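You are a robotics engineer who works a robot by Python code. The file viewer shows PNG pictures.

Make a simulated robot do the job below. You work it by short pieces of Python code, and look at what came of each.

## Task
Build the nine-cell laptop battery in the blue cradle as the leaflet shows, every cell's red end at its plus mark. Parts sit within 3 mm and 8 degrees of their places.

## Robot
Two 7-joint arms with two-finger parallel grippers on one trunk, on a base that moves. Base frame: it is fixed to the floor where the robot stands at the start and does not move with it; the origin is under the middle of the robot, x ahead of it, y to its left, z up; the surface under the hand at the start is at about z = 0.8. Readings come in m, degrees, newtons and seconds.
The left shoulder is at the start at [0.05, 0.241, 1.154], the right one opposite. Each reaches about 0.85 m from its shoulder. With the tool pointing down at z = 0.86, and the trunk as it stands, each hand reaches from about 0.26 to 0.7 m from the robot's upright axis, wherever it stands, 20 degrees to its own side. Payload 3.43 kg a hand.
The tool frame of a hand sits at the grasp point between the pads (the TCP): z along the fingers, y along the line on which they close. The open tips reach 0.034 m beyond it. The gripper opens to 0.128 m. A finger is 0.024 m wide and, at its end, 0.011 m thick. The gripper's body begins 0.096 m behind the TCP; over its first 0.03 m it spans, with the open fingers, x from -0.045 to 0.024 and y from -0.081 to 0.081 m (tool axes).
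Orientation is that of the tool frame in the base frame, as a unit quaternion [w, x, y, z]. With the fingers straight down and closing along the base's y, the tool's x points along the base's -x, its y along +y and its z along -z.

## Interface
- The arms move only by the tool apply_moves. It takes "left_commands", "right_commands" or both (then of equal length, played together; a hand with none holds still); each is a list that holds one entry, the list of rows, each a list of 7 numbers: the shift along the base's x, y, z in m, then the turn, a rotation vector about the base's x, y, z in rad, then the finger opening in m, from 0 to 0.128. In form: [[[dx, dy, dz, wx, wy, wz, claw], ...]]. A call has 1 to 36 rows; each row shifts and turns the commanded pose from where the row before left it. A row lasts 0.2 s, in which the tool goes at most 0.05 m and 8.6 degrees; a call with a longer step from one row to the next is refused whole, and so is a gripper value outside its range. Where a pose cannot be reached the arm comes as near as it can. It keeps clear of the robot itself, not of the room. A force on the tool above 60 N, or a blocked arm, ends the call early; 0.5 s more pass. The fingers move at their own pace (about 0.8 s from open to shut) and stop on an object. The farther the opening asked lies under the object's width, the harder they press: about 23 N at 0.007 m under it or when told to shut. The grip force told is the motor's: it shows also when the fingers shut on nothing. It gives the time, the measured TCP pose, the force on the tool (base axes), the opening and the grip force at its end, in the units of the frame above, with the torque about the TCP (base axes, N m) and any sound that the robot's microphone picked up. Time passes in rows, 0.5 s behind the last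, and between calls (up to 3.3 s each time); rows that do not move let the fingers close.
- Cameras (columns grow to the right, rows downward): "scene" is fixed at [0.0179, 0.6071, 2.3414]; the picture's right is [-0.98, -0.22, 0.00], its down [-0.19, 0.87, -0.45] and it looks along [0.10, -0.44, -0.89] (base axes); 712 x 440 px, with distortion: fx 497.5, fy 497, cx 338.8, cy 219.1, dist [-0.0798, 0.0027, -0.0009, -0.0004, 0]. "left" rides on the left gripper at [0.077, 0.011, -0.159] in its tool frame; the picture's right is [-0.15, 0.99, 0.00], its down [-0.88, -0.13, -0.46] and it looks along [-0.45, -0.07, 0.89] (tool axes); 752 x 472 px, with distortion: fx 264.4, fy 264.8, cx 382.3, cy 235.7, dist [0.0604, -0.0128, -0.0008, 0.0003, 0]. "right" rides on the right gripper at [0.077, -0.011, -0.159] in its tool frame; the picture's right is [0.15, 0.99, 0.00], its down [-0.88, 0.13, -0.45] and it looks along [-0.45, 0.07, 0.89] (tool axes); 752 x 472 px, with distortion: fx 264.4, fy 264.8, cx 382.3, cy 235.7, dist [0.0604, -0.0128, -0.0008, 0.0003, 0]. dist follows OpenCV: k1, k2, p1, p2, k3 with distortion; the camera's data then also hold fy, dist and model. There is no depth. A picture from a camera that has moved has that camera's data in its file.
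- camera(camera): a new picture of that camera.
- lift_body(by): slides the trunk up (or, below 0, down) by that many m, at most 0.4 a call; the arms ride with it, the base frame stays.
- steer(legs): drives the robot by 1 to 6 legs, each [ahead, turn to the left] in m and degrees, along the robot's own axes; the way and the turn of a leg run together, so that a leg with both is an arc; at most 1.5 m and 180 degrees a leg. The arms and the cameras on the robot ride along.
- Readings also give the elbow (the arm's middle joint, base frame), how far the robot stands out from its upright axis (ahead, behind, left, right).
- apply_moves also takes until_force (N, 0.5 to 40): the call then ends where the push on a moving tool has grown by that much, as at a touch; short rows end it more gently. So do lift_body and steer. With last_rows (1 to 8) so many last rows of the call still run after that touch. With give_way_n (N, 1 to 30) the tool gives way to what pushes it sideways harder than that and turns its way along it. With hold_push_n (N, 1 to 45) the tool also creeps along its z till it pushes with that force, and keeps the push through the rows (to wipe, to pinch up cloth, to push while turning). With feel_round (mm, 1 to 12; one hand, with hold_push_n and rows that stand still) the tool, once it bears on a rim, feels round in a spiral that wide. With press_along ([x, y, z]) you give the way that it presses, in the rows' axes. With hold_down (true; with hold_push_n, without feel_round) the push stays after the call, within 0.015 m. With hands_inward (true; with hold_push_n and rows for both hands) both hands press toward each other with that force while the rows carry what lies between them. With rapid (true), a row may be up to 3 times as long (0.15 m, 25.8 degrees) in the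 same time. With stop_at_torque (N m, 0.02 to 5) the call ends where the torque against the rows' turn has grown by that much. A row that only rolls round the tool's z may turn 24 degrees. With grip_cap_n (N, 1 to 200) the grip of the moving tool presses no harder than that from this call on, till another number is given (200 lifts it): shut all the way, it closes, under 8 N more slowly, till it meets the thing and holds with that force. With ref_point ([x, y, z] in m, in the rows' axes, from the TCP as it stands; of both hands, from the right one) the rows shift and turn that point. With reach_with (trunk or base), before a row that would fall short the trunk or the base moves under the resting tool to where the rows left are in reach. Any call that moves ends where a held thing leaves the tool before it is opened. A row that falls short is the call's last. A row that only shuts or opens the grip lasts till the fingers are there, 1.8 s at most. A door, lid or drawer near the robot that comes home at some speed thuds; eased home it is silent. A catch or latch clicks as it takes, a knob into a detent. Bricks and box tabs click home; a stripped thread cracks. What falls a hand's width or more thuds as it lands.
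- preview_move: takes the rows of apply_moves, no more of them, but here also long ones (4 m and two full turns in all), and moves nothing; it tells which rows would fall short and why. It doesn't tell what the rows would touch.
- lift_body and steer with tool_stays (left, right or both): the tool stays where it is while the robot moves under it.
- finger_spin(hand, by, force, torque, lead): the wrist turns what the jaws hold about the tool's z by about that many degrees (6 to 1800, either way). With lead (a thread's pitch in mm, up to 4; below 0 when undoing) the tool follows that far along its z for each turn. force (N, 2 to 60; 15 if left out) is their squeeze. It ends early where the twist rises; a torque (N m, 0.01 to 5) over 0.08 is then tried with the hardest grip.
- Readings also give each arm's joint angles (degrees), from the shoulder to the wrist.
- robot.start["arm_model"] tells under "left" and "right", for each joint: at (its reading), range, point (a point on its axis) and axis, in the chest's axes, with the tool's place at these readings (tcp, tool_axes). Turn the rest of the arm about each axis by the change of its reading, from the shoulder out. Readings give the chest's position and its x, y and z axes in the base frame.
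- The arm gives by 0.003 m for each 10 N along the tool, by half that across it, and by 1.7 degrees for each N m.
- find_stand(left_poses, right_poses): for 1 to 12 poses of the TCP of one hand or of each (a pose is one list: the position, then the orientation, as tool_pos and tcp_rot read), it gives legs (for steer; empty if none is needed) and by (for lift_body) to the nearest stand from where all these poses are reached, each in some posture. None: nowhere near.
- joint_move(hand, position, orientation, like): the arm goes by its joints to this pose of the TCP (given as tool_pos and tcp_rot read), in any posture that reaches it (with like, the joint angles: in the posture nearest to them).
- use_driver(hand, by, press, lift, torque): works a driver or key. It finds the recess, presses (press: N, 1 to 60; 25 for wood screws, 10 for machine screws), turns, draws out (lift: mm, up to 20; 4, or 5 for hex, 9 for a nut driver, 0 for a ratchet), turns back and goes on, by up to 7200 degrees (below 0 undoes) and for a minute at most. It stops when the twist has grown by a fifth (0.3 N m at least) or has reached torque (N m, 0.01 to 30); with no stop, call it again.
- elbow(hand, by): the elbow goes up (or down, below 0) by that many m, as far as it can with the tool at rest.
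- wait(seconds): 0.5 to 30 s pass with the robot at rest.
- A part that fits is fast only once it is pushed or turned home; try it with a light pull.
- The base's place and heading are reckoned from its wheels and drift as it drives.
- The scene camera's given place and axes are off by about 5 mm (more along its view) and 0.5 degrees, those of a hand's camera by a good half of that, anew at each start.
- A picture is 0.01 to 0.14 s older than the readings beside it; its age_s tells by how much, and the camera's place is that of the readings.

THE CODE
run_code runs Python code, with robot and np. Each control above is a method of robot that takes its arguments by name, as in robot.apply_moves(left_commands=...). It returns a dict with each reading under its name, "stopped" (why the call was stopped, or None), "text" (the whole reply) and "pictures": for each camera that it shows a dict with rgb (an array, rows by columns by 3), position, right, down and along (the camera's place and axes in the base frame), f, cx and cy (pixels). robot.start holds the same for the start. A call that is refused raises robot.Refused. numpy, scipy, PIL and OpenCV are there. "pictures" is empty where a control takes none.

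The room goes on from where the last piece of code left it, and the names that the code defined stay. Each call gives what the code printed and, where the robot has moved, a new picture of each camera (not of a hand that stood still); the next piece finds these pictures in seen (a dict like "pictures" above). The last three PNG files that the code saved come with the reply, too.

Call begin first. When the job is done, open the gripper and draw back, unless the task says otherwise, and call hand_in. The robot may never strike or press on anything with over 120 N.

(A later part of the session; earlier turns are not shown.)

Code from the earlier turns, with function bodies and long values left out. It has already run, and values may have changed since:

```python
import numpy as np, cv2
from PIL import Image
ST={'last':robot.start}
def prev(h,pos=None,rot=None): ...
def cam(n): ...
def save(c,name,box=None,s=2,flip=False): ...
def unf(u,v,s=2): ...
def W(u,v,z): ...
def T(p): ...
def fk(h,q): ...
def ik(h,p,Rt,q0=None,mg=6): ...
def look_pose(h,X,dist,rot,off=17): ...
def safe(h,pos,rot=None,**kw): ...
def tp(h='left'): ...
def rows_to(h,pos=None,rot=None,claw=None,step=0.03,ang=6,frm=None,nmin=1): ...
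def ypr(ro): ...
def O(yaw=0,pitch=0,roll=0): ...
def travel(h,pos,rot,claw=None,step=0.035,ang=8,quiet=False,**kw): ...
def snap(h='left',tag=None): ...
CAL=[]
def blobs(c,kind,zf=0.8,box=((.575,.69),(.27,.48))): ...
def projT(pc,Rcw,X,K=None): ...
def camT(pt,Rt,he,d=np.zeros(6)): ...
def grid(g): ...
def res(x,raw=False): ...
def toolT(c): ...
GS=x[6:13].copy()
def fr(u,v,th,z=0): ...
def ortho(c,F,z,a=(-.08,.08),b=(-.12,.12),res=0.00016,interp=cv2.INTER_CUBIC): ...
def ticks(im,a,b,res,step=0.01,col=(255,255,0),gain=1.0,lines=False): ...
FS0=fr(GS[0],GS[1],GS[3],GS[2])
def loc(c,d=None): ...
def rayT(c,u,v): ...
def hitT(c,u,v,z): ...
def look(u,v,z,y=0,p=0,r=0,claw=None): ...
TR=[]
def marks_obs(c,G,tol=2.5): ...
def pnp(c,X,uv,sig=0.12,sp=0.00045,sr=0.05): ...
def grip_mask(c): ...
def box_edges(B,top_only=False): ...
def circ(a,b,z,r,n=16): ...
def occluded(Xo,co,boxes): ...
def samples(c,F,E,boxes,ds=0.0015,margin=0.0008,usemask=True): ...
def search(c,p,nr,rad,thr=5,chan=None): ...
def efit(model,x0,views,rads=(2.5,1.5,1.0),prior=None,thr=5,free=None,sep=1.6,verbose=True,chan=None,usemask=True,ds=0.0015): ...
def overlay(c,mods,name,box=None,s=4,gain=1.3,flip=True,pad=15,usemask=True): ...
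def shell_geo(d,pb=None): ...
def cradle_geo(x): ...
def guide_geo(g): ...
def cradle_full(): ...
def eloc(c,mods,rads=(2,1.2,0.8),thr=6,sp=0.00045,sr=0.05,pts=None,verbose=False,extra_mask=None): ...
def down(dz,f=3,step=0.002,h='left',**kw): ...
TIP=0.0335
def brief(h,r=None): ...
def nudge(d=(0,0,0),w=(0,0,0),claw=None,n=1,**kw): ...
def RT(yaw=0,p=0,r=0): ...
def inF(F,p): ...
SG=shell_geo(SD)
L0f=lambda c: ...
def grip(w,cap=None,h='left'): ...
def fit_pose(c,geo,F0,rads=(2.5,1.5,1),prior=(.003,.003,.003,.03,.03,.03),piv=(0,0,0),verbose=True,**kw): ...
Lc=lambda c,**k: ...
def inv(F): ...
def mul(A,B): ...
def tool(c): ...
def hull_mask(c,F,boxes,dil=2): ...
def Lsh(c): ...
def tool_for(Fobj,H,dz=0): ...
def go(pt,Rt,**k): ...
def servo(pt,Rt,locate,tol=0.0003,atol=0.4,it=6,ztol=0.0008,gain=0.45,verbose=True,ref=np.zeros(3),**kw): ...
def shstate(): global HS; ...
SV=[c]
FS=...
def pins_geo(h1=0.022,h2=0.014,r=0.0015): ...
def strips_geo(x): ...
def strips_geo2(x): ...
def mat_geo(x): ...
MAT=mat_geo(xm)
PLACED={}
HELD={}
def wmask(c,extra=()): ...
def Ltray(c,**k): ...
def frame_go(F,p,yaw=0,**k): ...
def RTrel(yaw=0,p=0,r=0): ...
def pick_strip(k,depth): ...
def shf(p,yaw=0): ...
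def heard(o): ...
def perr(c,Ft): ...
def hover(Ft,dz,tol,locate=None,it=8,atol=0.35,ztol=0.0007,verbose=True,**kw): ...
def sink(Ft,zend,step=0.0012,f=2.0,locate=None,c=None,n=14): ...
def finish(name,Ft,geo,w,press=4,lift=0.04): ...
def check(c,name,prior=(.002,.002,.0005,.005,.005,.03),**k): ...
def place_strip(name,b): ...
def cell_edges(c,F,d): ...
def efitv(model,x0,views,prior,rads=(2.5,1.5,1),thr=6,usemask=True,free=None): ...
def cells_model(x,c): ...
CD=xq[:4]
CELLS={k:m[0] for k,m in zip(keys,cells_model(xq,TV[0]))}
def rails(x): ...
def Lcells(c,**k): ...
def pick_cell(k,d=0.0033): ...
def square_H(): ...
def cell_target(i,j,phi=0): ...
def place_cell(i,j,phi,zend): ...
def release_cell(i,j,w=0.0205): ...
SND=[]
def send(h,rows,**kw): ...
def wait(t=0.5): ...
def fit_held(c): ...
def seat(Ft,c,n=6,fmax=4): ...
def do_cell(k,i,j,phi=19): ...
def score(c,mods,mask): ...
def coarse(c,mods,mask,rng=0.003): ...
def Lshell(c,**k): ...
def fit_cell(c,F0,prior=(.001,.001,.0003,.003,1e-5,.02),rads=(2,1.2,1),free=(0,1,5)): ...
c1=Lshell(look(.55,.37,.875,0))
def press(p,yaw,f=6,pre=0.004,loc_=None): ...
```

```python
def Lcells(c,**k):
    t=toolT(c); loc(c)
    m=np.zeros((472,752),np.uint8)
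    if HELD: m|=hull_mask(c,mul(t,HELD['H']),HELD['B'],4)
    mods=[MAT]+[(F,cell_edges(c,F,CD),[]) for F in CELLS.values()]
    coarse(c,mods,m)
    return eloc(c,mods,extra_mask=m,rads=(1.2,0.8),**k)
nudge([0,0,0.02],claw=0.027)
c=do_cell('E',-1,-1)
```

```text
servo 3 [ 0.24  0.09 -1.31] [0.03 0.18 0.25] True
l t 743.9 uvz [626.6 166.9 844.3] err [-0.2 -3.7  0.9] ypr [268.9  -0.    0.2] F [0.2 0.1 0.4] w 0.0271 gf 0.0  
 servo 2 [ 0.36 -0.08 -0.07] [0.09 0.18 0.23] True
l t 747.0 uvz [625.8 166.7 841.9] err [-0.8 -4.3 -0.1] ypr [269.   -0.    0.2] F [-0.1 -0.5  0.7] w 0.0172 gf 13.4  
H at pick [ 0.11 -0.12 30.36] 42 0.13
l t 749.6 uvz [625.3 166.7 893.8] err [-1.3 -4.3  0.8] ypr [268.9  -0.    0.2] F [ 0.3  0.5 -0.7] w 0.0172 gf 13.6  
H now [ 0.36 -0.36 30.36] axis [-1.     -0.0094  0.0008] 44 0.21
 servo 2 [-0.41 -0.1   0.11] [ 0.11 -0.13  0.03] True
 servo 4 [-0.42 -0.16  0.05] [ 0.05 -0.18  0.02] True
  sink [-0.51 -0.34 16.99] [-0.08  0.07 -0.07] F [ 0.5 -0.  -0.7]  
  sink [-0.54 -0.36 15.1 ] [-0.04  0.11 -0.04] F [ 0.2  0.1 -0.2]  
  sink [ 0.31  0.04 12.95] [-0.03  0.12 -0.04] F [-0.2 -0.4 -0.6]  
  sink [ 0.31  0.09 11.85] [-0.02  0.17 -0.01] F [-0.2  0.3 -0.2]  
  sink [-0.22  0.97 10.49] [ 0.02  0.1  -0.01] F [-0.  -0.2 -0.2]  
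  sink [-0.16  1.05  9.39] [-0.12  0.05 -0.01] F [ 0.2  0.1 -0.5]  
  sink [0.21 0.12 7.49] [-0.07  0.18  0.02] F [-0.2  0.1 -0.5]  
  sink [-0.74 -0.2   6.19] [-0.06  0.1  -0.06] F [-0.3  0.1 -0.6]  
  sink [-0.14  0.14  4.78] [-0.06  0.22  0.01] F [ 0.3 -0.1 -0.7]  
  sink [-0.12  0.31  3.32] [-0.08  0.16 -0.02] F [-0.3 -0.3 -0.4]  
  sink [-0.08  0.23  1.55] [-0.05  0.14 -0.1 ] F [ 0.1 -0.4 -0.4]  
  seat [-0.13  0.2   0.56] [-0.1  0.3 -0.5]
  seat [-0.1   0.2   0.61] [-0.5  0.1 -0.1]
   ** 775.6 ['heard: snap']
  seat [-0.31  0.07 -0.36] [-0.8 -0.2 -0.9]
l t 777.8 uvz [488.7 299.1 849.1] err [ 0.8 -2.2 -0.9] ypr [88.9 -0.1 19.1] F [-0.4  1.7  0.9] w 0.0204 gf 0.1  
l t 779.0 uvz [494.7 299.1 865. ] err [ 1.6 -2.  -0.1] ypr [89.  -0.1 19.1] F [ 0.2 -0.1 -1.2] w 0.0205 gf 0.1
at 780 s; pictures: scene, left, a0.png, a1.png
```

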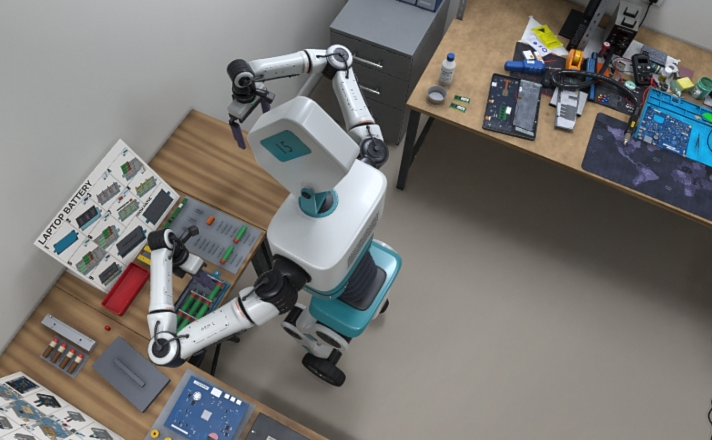

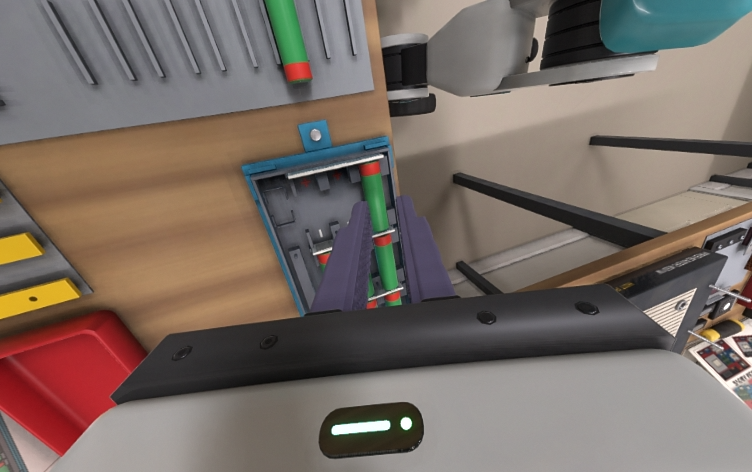

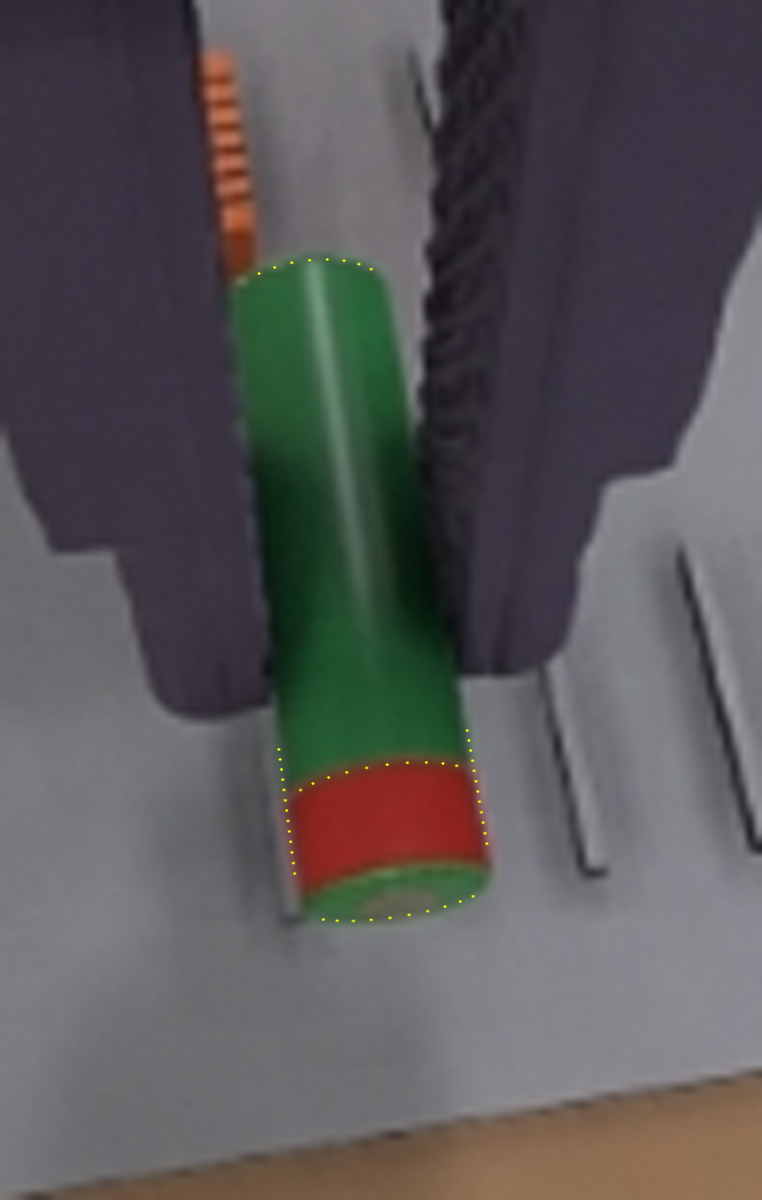

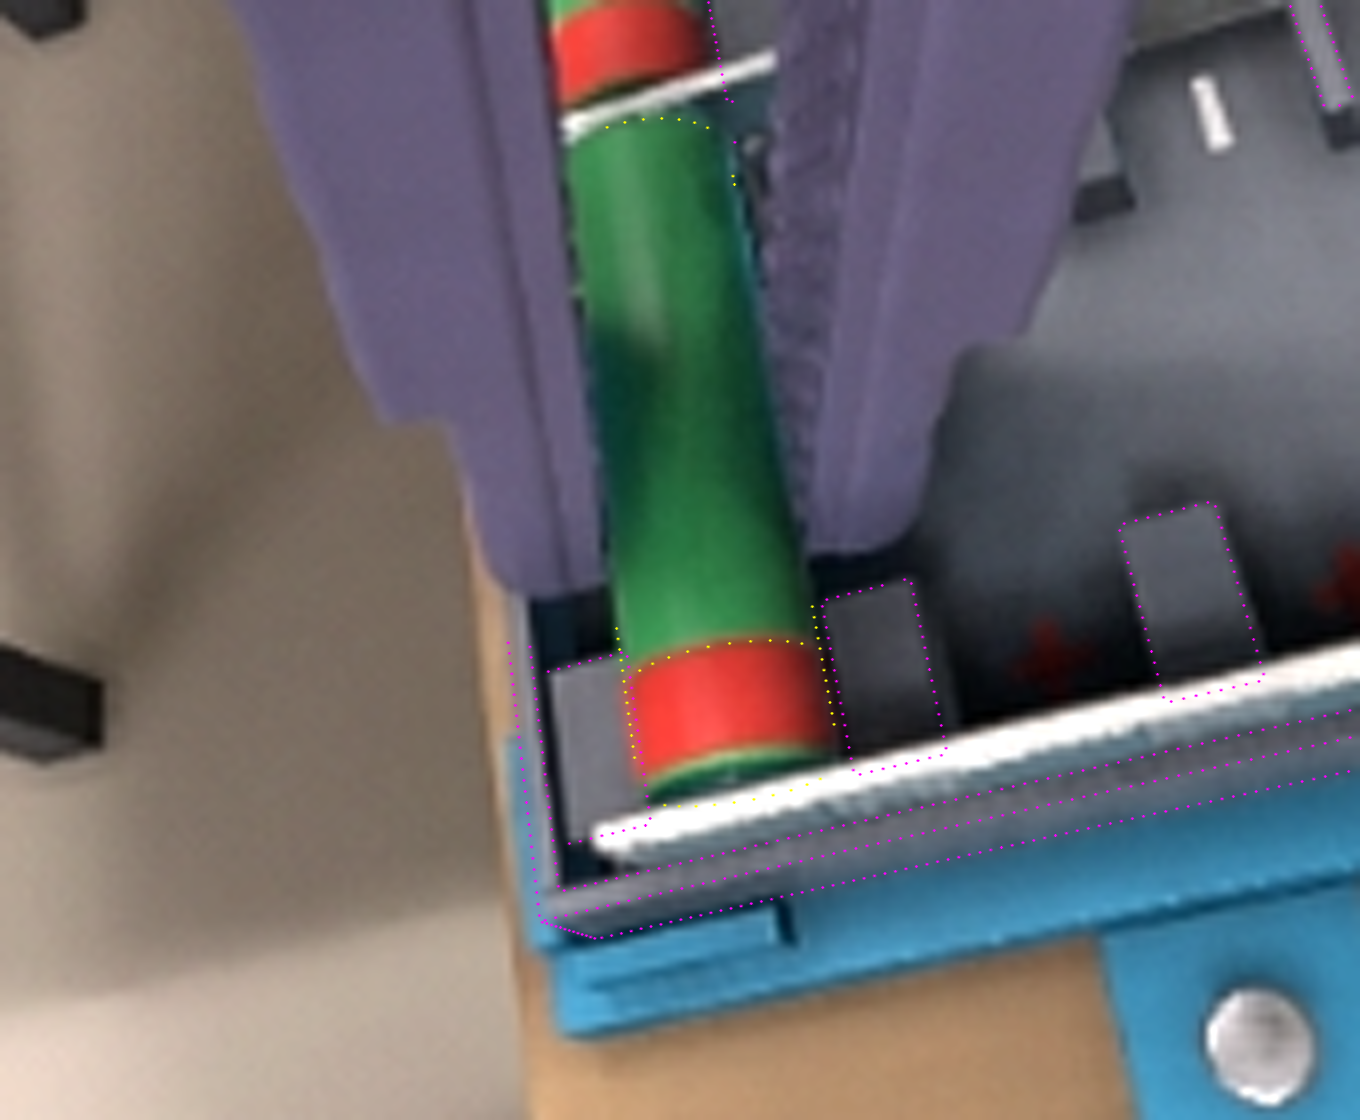

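```python
c=do_cell('B',0,-1)
def sock_geo(x):
    a0,b0,ha,hb,t,l,h=x; B=[]
    for s2 in(-1,1):
        B.append((a0-ha,a0+ha,*sorted((b0+s2*hb,b0+s2*(hb+t))),0,h))
        for s1 in(-1,1): B.append((*sorted((a0+s1*ha,a0+s1*(ha+t))),*sorted((b0+s2*hb,b0+s2*(hb-l))),0,h))
    return [e for b in B for e in box_edges(b)],B
for cc in CAL: cc['F']=FS0
def in_shell(cc,F):
    d=dict(cc); G=mul(FS,inv(F)); d['pc']=inF(G,cc['pc']); d['Rw']=G[1]@cc['Rw']; return d
SVs=[in_shell(cc,FS0) for cc in CAL+TR[:5]]+SV[1:]
xk,sd=efit(lambda x:(FS,sock_geo(x)[0],sock_geo(x)[1]+SG[1]),[.0540,-.0797,.0075,.0155,.0016,.0098,.0045],SVs,rads=(1.2,1,.8),sep=0,ds=0.001,thr=4);print((xk*1e3).round(2),(sd*1e3).round(2))
ims=[overlay(cc,[(FS,sock_geo(xk)[0],sock_geo(xk)[1]+SG[1])],None,s=12,gain=2,pad=6) for cc in (SV[6],SV[4],SVs[9])]
hh=max(i.shape[0] for i in ims); Image.fromarray(np.hstack([np.pad(i,((0,hh-i.shape[0]),(0,0),(0,0))) for i in ims])).save('a2.png')
```

```text
servo 2 [ 0.28  0.84 -0.06] [-0.38  0.15  0.12] True
l t 789.4 uvz [513.7 169.  843.5] err [-0.4 -3.5 -1.3] ypr [269.3  -0.5   0.1] F [ 0.2 -1.  -1. ] w 0.0274 gf 0.1  
 servo 6 [-0.41  0.38  0.25] [0.07 0.36 0.12] True
l t 796.5 uvz [513.9 167.2 841.8] err [-0.1 -5.3 -1.8] ypr [269.1   0.    0.3] F [-0.4 -0.4  0. ] w 0.017 gf 13.5  
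H at pick [ 0.22  0.04 29.79] 40 0.16
l t 799.1 uvz [512.6 168.8 893.6] err [-1.4 -3.7 -1. ] ypr [269.1   0.    0.3] F [ 0.2  0.  -0.9] w 0.017 gf 13.5  
H now [ 0.72 -0.3  29.79] axis [-1.     -0.0027  0.0012] 44 0.25
 servo 3 [ 0.22 -0.23 -0.46] [ 0.31 -0.16  0.15] True
 servo 2 [ 0.16 -0.34 -0.98] [ 0.27 -0.22  0.16] True
  sink [-0.24  0.44 17.83] [-0.28  0.13 -0.23] F [ 0.4  0.2 -0.3]  
  sink [-0.26  0.3  16.12] [-0.28  0.18 -0.21] F [-0.   0.1 -0.3]  
  sink [-0.27  0.31 13.98] [-0.33  0.17 -0.13] F [ 0.2  0.1 -0.3]  
  sink [ 0.07 -0.59 10.91] [-0.26  0.19 -0.13] F [-0.1 -0.1 -0.6]  
  sink [ 0.06 -0.48  9.01] [-0.34  0.15 -0.07] F [-0.2  0.1 -0.3]  
  sink [ 0.05 -0.51  7.81] [-0.39  0.24 -0.13] F [-0.3 -0.1 -0.2]  
  sink [ 0.01 -0.58  6.77] [-0.34  0.22 -0.08] F [-0.1  0.1 -0.6]  
  sink [ 0.67 -0.24  5.17] [-0.29  0.17 -0.18] F [ 0.1 -0.  -0.5]  
  sink [-0.7   0.23  4.04] [-0.34  0.16 -0.11] F [-0.  -0.3 -0.3]  
  sink [-0.61  0.22  2.21] [-0.32  0.13 -0.17] F [-0.5 -0.5 -0.3]  
  sink [-0.63  0.22  1.  ] [-0.29  0.24 -0.15] F [-0.   0.  -0.2]  
  seat [ 0.18 -0.01  0.76] [-1.1  0.3 -0.4]
   ** 824.2 ['heard: snap']
  seat [-0.09 -0.2  -0.1 ] [-1.5  0.2 -0.3]
   ** 825.4 ['heard: pop']
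l t 825.9 uvz [517.5 300.3 849.7] err [ 0.8 -1.2  2.4] ypr [89.1 -0.3 19.1] F [1.3 0.9 1.9] w 0.0202 gf 0.6  
l t 827.2 uvz [521.7 298.6 862.7] err [-0.2 -2.8  0.3] ypr [89.1 -0.2 19.3] F [ 0.2  1.  -0.3] w 0.0202 gf 0.0  
n 3267 med px 0.113
[ 54.25 -79.69   7.42  15.4    1.58   9.87   4.51] [0.01 0.01 0.01 0.01 0.01 0.04 0.04]
at 829 s; pictures: scene, left, a0.png, a1.png, a2.png
```

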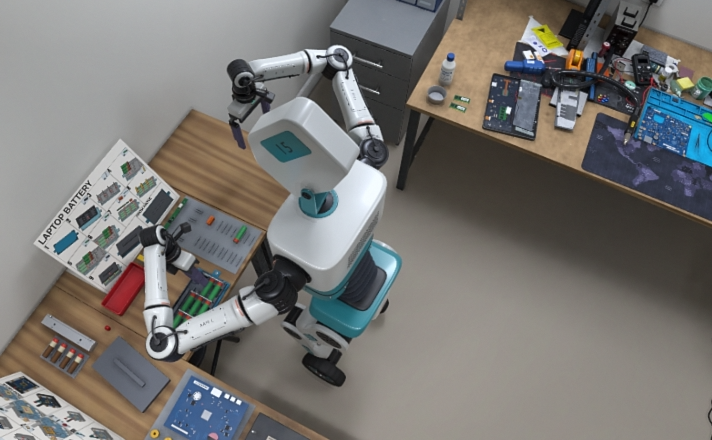

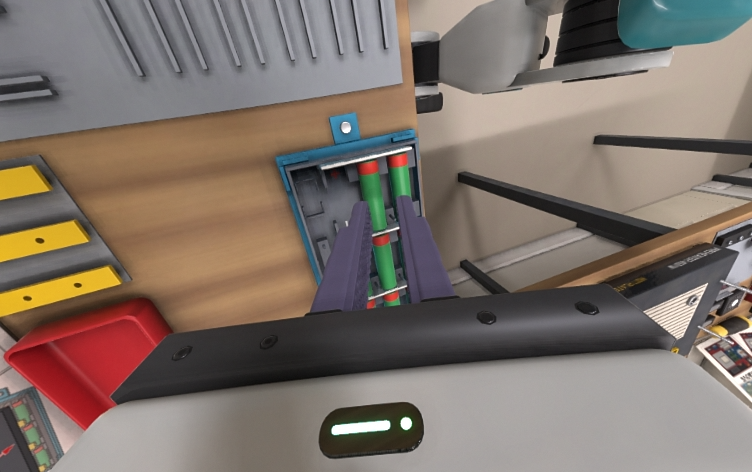

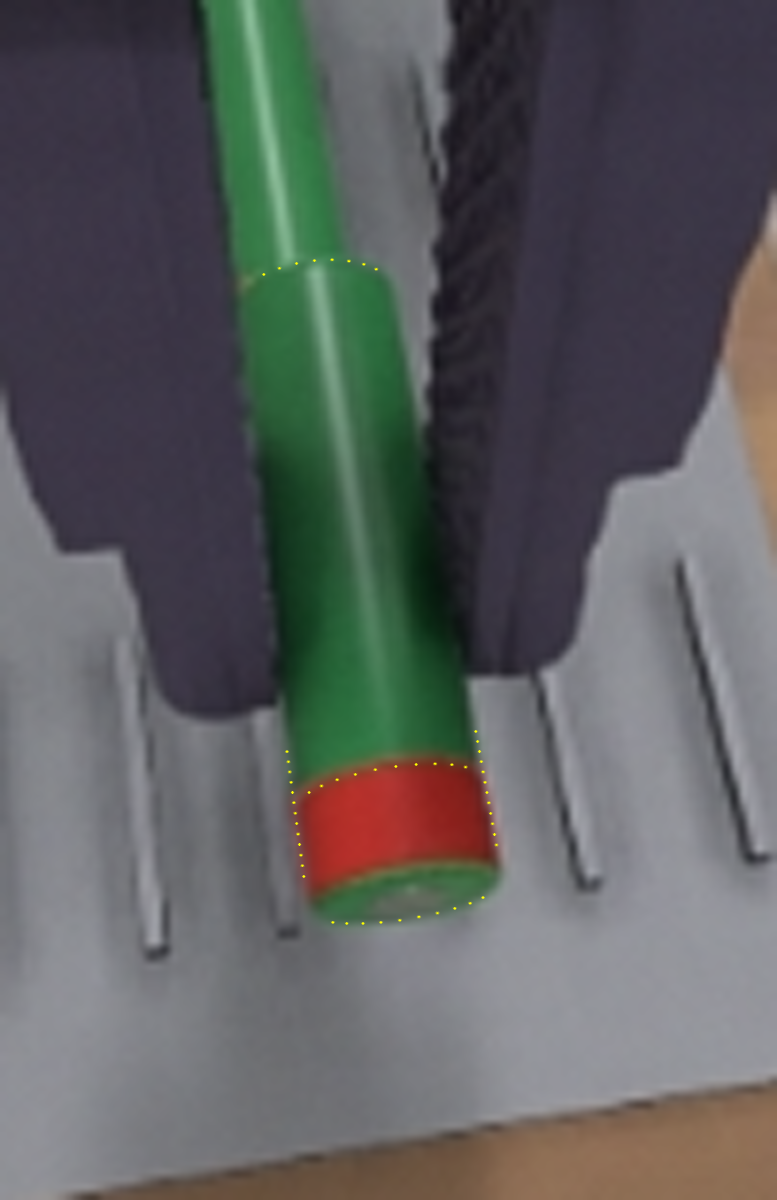

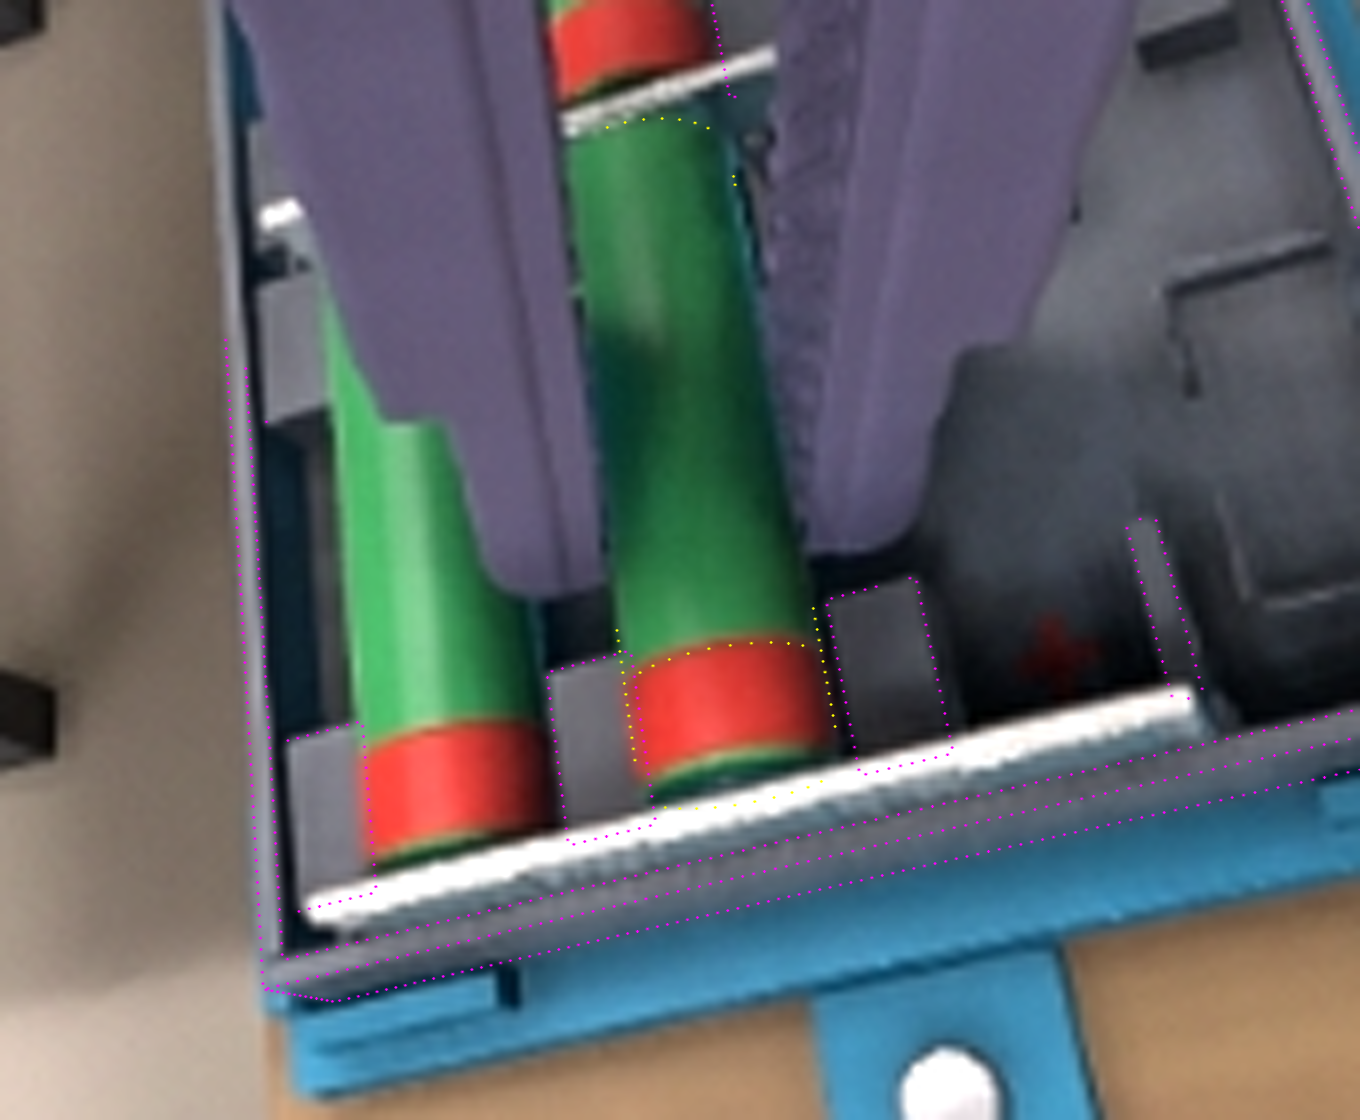

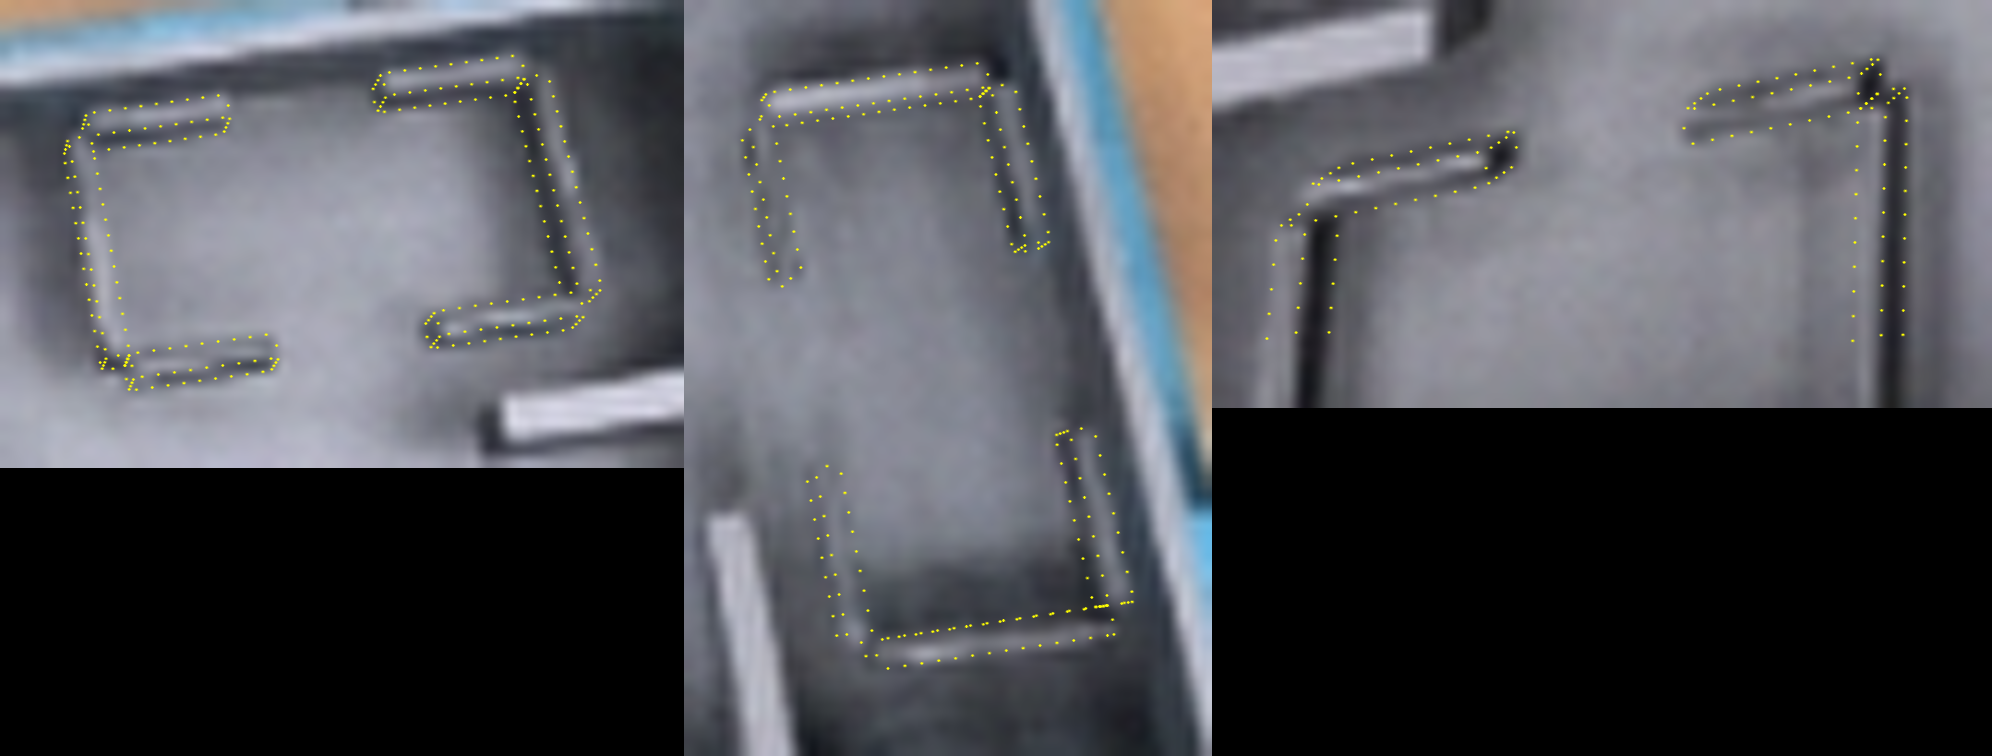

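```python
XK=xk; SG=(SG[0]+[e for b in sock_geo(XK)[1] for e in box_edges(b,True)],SG[1]+sock_geo(XK)[1])
SND.clear()
for i in(-1,0): c=press([i*GS[4],-GS[5],0.0173],90)
print(SND); nudge([0,0,0.03],claw=0.027)
c=pick_cell('G'); SND.clear()
Ft,c=place_cell(1,-1,15,0.005)
c=hover(Ft,0.0038,(0.0004,0.0006),ztol=0.0005,verbose=2,until_force=2)
print(T(ST['last']['left_mean force']))
```

```text
servo 3 [ 0.27  0.63 -0.45] [ 0.3   0.15 -0.11] True
   ** 834.5 ['heard: snap']
l t 834.5 uvz [478.6 298.4 863.7] err [-0.3 -1.9  0. ] ypr [89.3 -0.3  0. ] F [-0.3  0.1  0.9] w 0.0 gf 0.6 stopped in row 9 (left hand): the force on the tool changed by as much as was asked ['heard: snap']
 tip at [-26.57 -70.59  16.9 ] [-0.1  0.3  1.1]
 servo 2 [ 0.7   0.35 -0.14] [ 0.2   0.15 -0.09] True
l t 840.4 uvz [505.6 298.3 863.6] err [-1.  -1.4  0. ] ypr [89.4 -0.3  0. ] F [-0.6  0.9  1.7] w 0.0 gf 0.0 stopped in row 9 (left hand): the force on the tool changed by as much as was asked 
 tip at [  0.19 -71.3   17.07] [-0.2  0.3  0.8]
[(834.5, ['heard: snap'])]
 servo 2 [-0.4  -0.39 -0.34] [-0.23  0.22  0.16] True
l t 852.8 uvz [513.1  83.  843. ] err [-1.5 -2.  -1.4] ypr [269.1  -0.    0.2] F [ 0.2 -0.7 -0.6] w 0.0269 gf 0.1  
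 servo 2 [0.24 0.39 0.33] [-0.3   0.15  0.19] True
l t 856.3 uvz [513.5  81.8 842.1] err [-0.8 -3.2 -1.3] ypr [269.1  -0.    0.3] F [0.1 0.8 0.2] w 0.0171 gf 13.5  
H at pick [ 0.06  0.09 30.1 ] 42 0.18
l t 859.0 uvz [512.2  83.  894. ] err [-2.2 -2.  -0.4] ypr [269.1  -0.    0.2] F [-0.2  0.  -0.4] w 0.0168 gf 13.2  
H now [ 0.16 -0.1  30.1 ] axis [-1.      0.0045 -0.0052] 42 0.16
 servo 2 [ 0.36  0.37 -1.3 ] [ 0.13 -0.21 -0.27] True
 servo 3 [-0.05 -0.24 -0.2 ] [ 0.16 -0.15 -0.25] True
  sink [ 0.13  0.23 17.66] [-0.1   0.18  0.22] F [ 0.5  0.1 -0. ]  
  sink [-0.89 -0.31 13.78] [-0.12  0.24  0.26] F [-0.1 -0.1 -0.5]  
  sink [-0.85 -0.25 12.61] [-0.18  0.29  0.27] F [ 0.   0.  -0.7]  
  sink [-0.07  0.16 11.4 ] [-0.06  0.16  0.22] F [ 0.2 -0.1 -0.3]  
  sink [ 0.31 -0.79  9.45] [-0.22  0.22  0.24] F [ 0.1 -0.1 -0.4]  
  sink [-0.17  0.15  8.25] [-0.21  0.23  0.26] F [-0.   0.1 -0.5]  
  sink [-0.05  0.05  6.76] [-0.19  0.21  0.21] F [-0.2  0.3 -0.5]  
  sink [0.88 0.44 5.79] [-0.12  0.18  0.24] F [-0.1  0.1 -0.5]  
  sink [0.85 0.53 4.39] [-0.2   0.25  0.28] F [ 0.5 -0.  -0.2]  
 servo 3 [-0.83 -0.48 -0.58] [-0.86 -0.5  -0.61] [ 0.11 -0.09 -0.47] [ 0.02 -0.21 -0.24] True
[-0.08501675 -0.03117935 -0.62      ]
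at 882 s; pictures: scene, left, a0.png, a1.png
```

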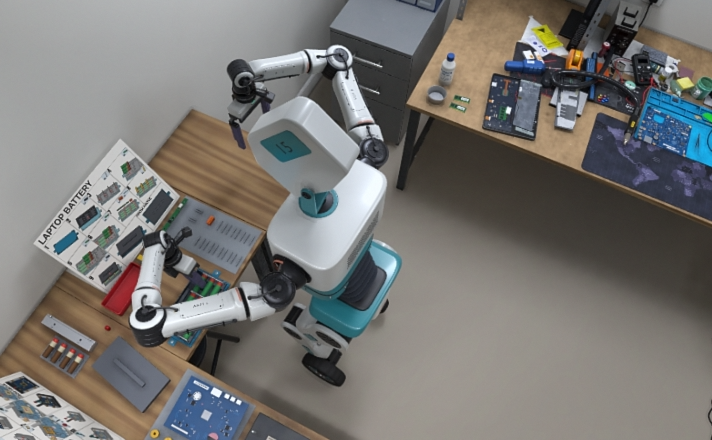

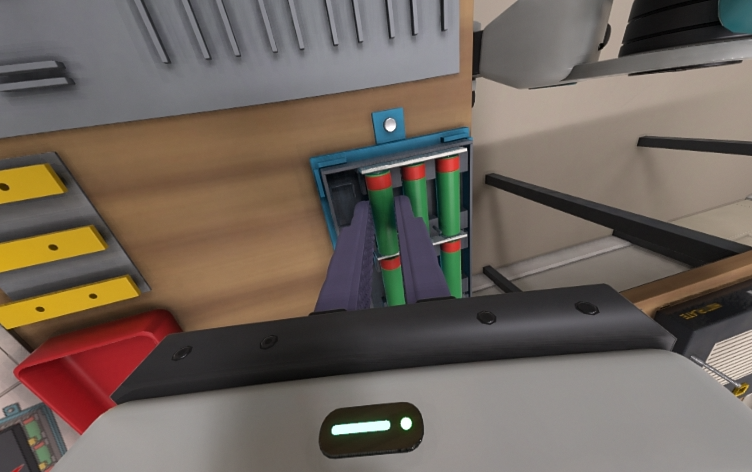

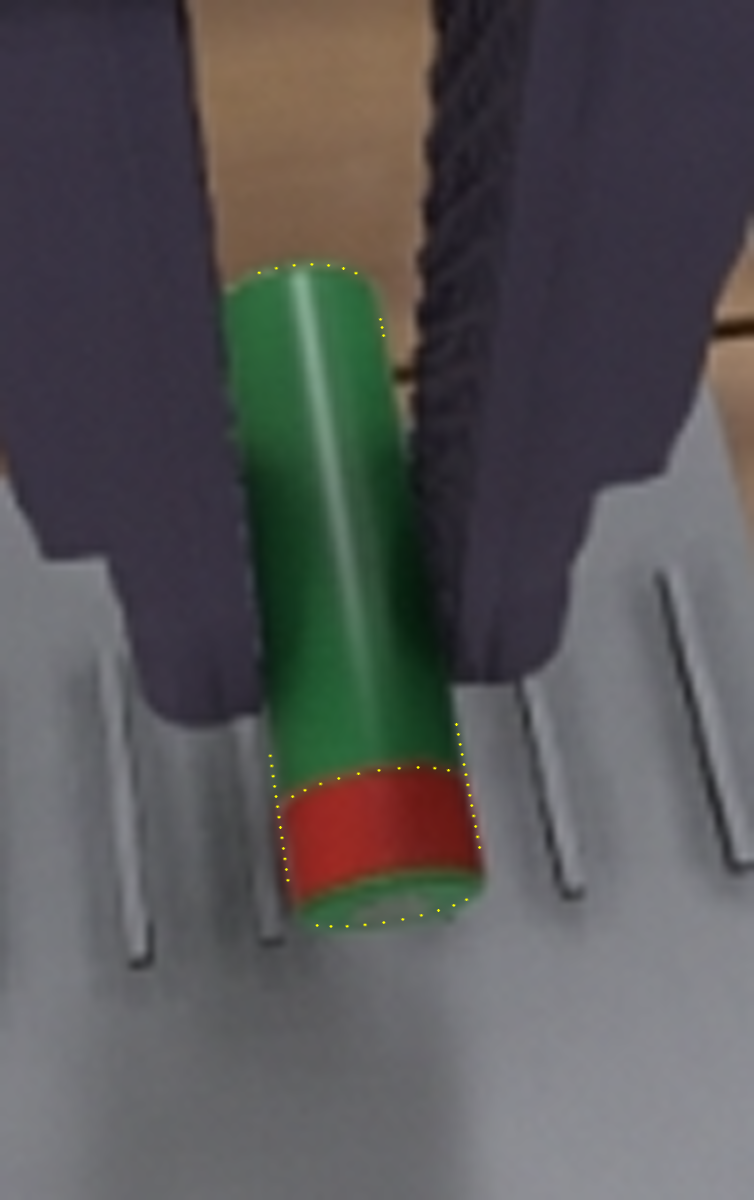

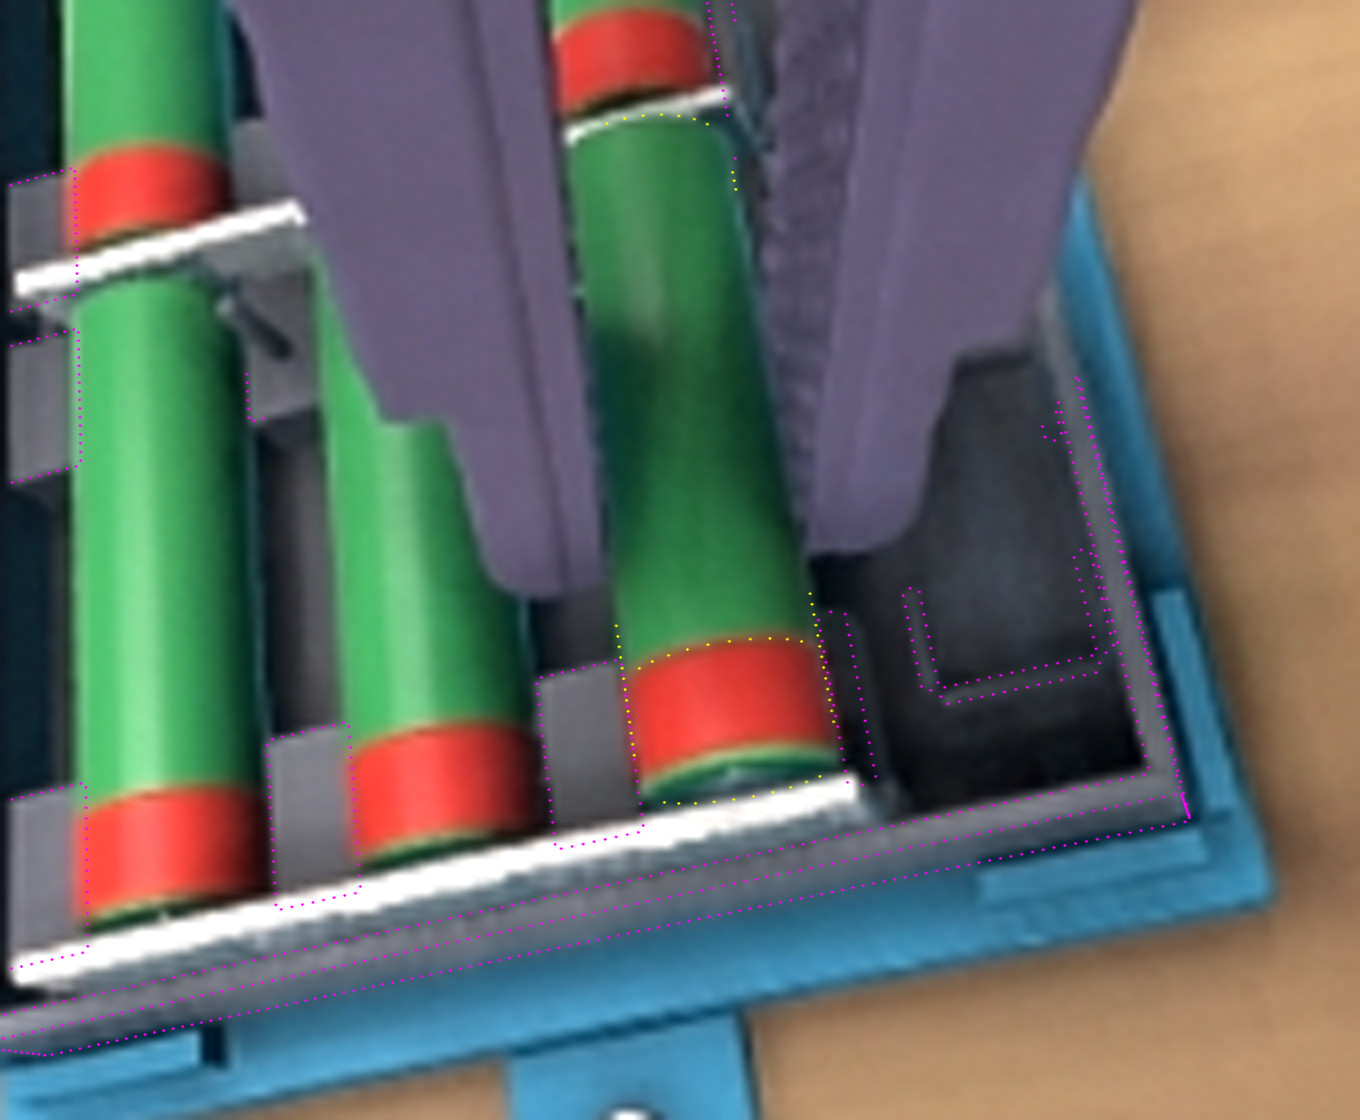

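```python
nudge([0,0,-0.0009],until_force=2); c=Lshell(loc(snap())); print((perr(c,Ft)[0]*1e3).round(2),T(ST['last']['left_mean force']))
c=release_cell(1,-1,0.0205)
c=press([GS[4],-GS[5],0.0173],90)
print(SND)
c1=Lshell(look(.55,.33,.885,0,claw=0.128)); 
overlay(c1,[(PLACED[k][0],cell_edges(c1,PLACED[k][0],CD),[]) for k in PLACED if k[0]=='c'],'a0.png',s=8,pad=25,gain=1)
```

```text
[-0.11  0.16  3.23] [-0.50192447  0.03117408  0.06      ]
l t 884.7 uvz [541.6 298.1 853.5] err [-0.5 -1.1 -0.4] ypr [89.5 -0.4 15.3] F [0.1 0.6 1.4] w 0.0201 gf 0.0  
l t 885.9 uvz [546.4 297.9 869.9] err [ 0.1 -1.2  0.6] ypr [89.4 -0.4 15.3] F [-1.  -0.4 -0.6] w 0.0202 gf 0.1  
 servo 2 [-0.36 -0.43 -0.67] [ 0.06 -0.21 -0.2 ] True
   ** 891.9 ['heard: snap']
l t 891.9 uvz [533.6 297.8 861.4] err [-0.7 -1.1  0. ] ypr [89.4  0.   0.3] F [-0.4 -0.2  0.9] w 0.0001 gf 0.1 stopped in row 8 (left hand): the force on the tool changed by as much as was asked ['heard: snap']
 tip at [ 27.16 -70.54  16.95] [-0.1  0.1  0.4]
[(891.9, ['heard: snap'])]
l t 895.9 uvz [549.9 328.7 883.8] err [-0.1 -1.3 -1.2] ypr [-0.2 -0.2 -0. ] F [-0.1  0.3 -0.5] w 0.1278 gf 0.1
at 896 s; pictures: scene, left, a0.png
```

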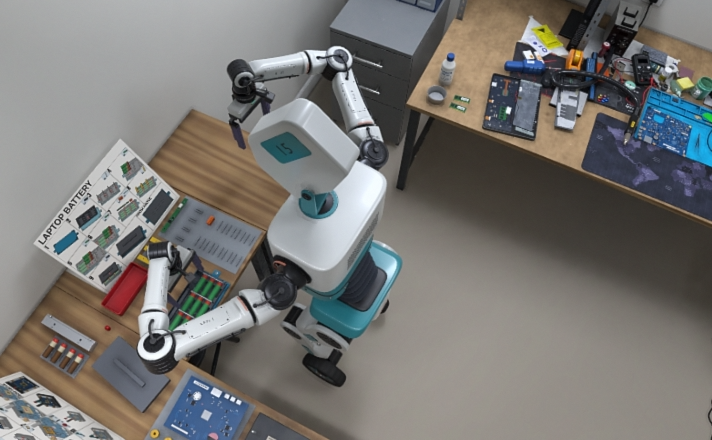

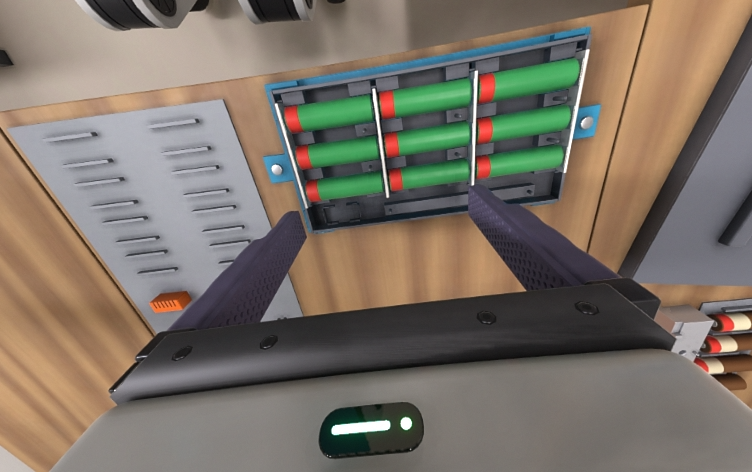

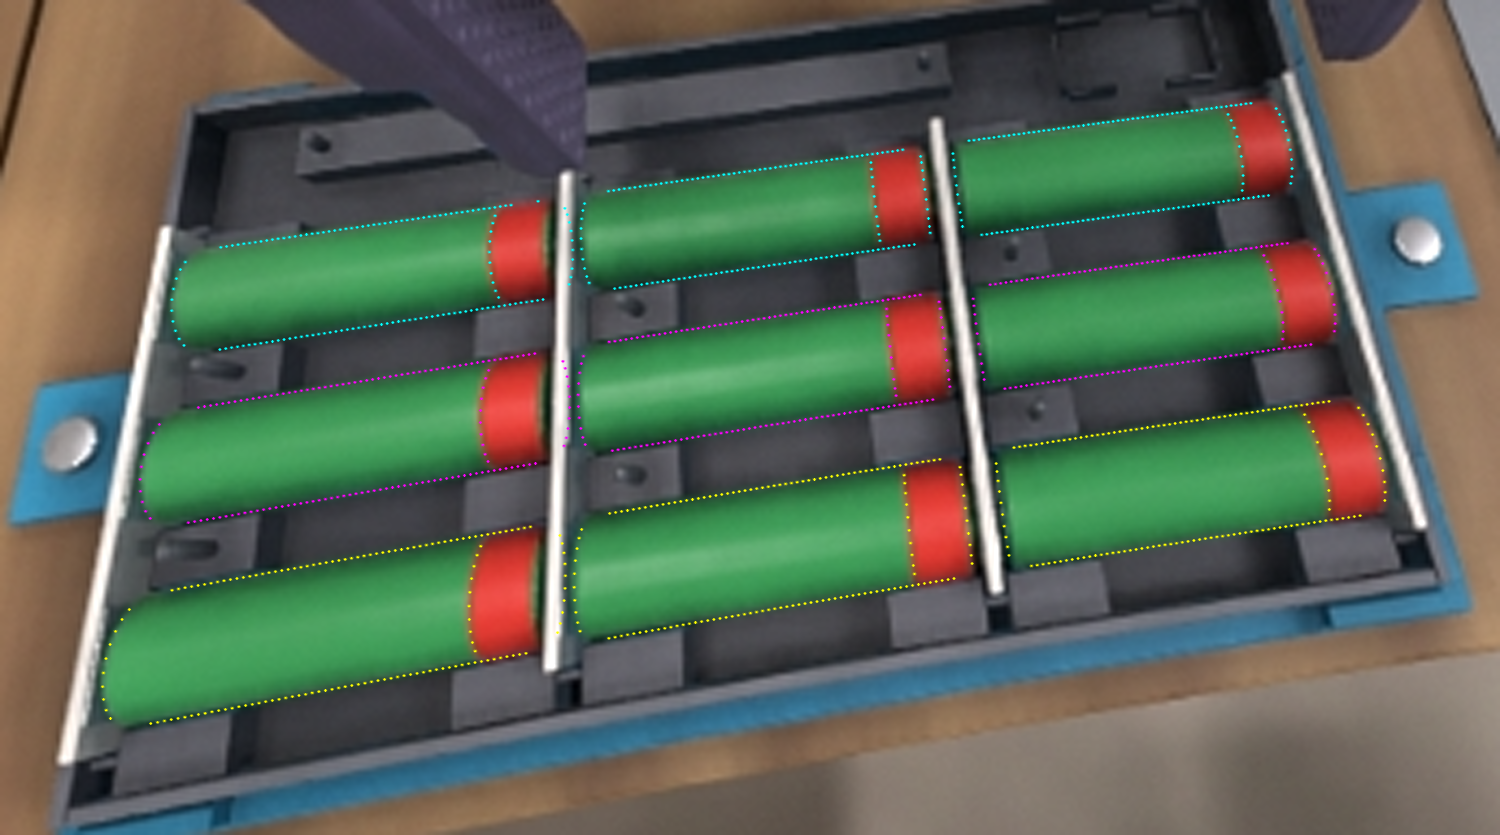

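```python
def Lmat(c,**k):
    loc(c); m=np.zeros((472,752),np.uint8)
    if HELD: m|=hull_mask(c,mul(toolT(c),HELD['H']),HELD['B'],4)
    return eloc(c,[MAT],extra_mask=m,**k)
BV=[]
for a_ in [(.66,.10,.875,0,0,0),(.70,.13,.87,0,20,0),(.745,.13,.87,0,0,0),(.745,.21,.87,0,0,0),(.73,.30,.875,0,0,0),(.68,.29,.88,0,20,0)]:
    BV.append(Lmat(look(*a_)))
for a_ in [(.73,.30,.875,90,0,0),(.74,.19,.875,90,0,0),(.74,.11,.875,90,0,0)]:
    BV.append(Lmat(look(*a_,claw=0.08)))
save(BV[1],'a0.png',box=(270,130,500,280),s=6.5,flip=True)
save(BV[5],'a1.png',box=(270,130,500,280),s=6.5,flip=True)
save(BV[7],'a2.png',box=(240,30,470,250),s=5.5,flip=True)
```

```text
l t 898.5 uvz [658.1  99.3 876.7] err [-1.9 -0.7  1.7] ypr [ 0.  -0.5  0.1] F [-0.9  1.1 -0.5] w 0.1278 gf 0.0  
l t 900.1 uvz [699.2 127.9 871.6] err [-0.8 -2.1  1.6] ypr [ 0. 20. -0.] F [-1.2 -0.3  1. ] w 0.1278 gf 0.0  
l t 901.7 uvz [742.8 130.5 870.5] err [-2.2  0.5  0.5] ypr [ 0.  -0.1 -0. ] F [ 0.4 -0.2 -0.3] w 0.1278 gf 0.0  
l t 903.3 uvz [743.4 210.4 870.1] err [-1.6  0.4  0.1] ypr [ 0.1  0.1 -0.1] F [ 0.2 -0.1  0.9] w 0.1278 gf 0.1  
l t 904.8 uvz [727.  300.4 874.5] err [-3.   0.4 -0.5] ypr [ 0.1  0.1 -0.1] F [ 0.6  1.3 -0.4] w 0.1278 gf 0.0  
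l t 906.3 uvz [677.4 289.  879.3] err [-2.6 -1.  -0.7] ypr [ 0.3 19.8  0. ] F [ 0.  -0.1 -0.4] w 0.1278 gf 0.0  
l t 909.5 uvz [728.8 298.7 875.2] err [-1.2 -1.3  0.2] ypr [90.3 -0.3  0.2] F [0.1 0.4 0.3] w 0.0798 gf 0.1  
l t 911.2 uvz [737.9 187.4 877.4] err [-2.1 -2.6  2.4] ypr [90.3  0.1  0.2] F [-0.5  0.3  1.2] w 0.0798 gf 0.0  
l t 912.7 uvz [738.9 109.6 873.3] err [-1.1 -0.4 -1.7] ypr [90.2 -0.2  0.1] F [ 0.8 -0.3  0.1] w 0.0798 gf 0.1
at 913 s; pictures: scene, left, a0.png, a1.png, a2.png
```

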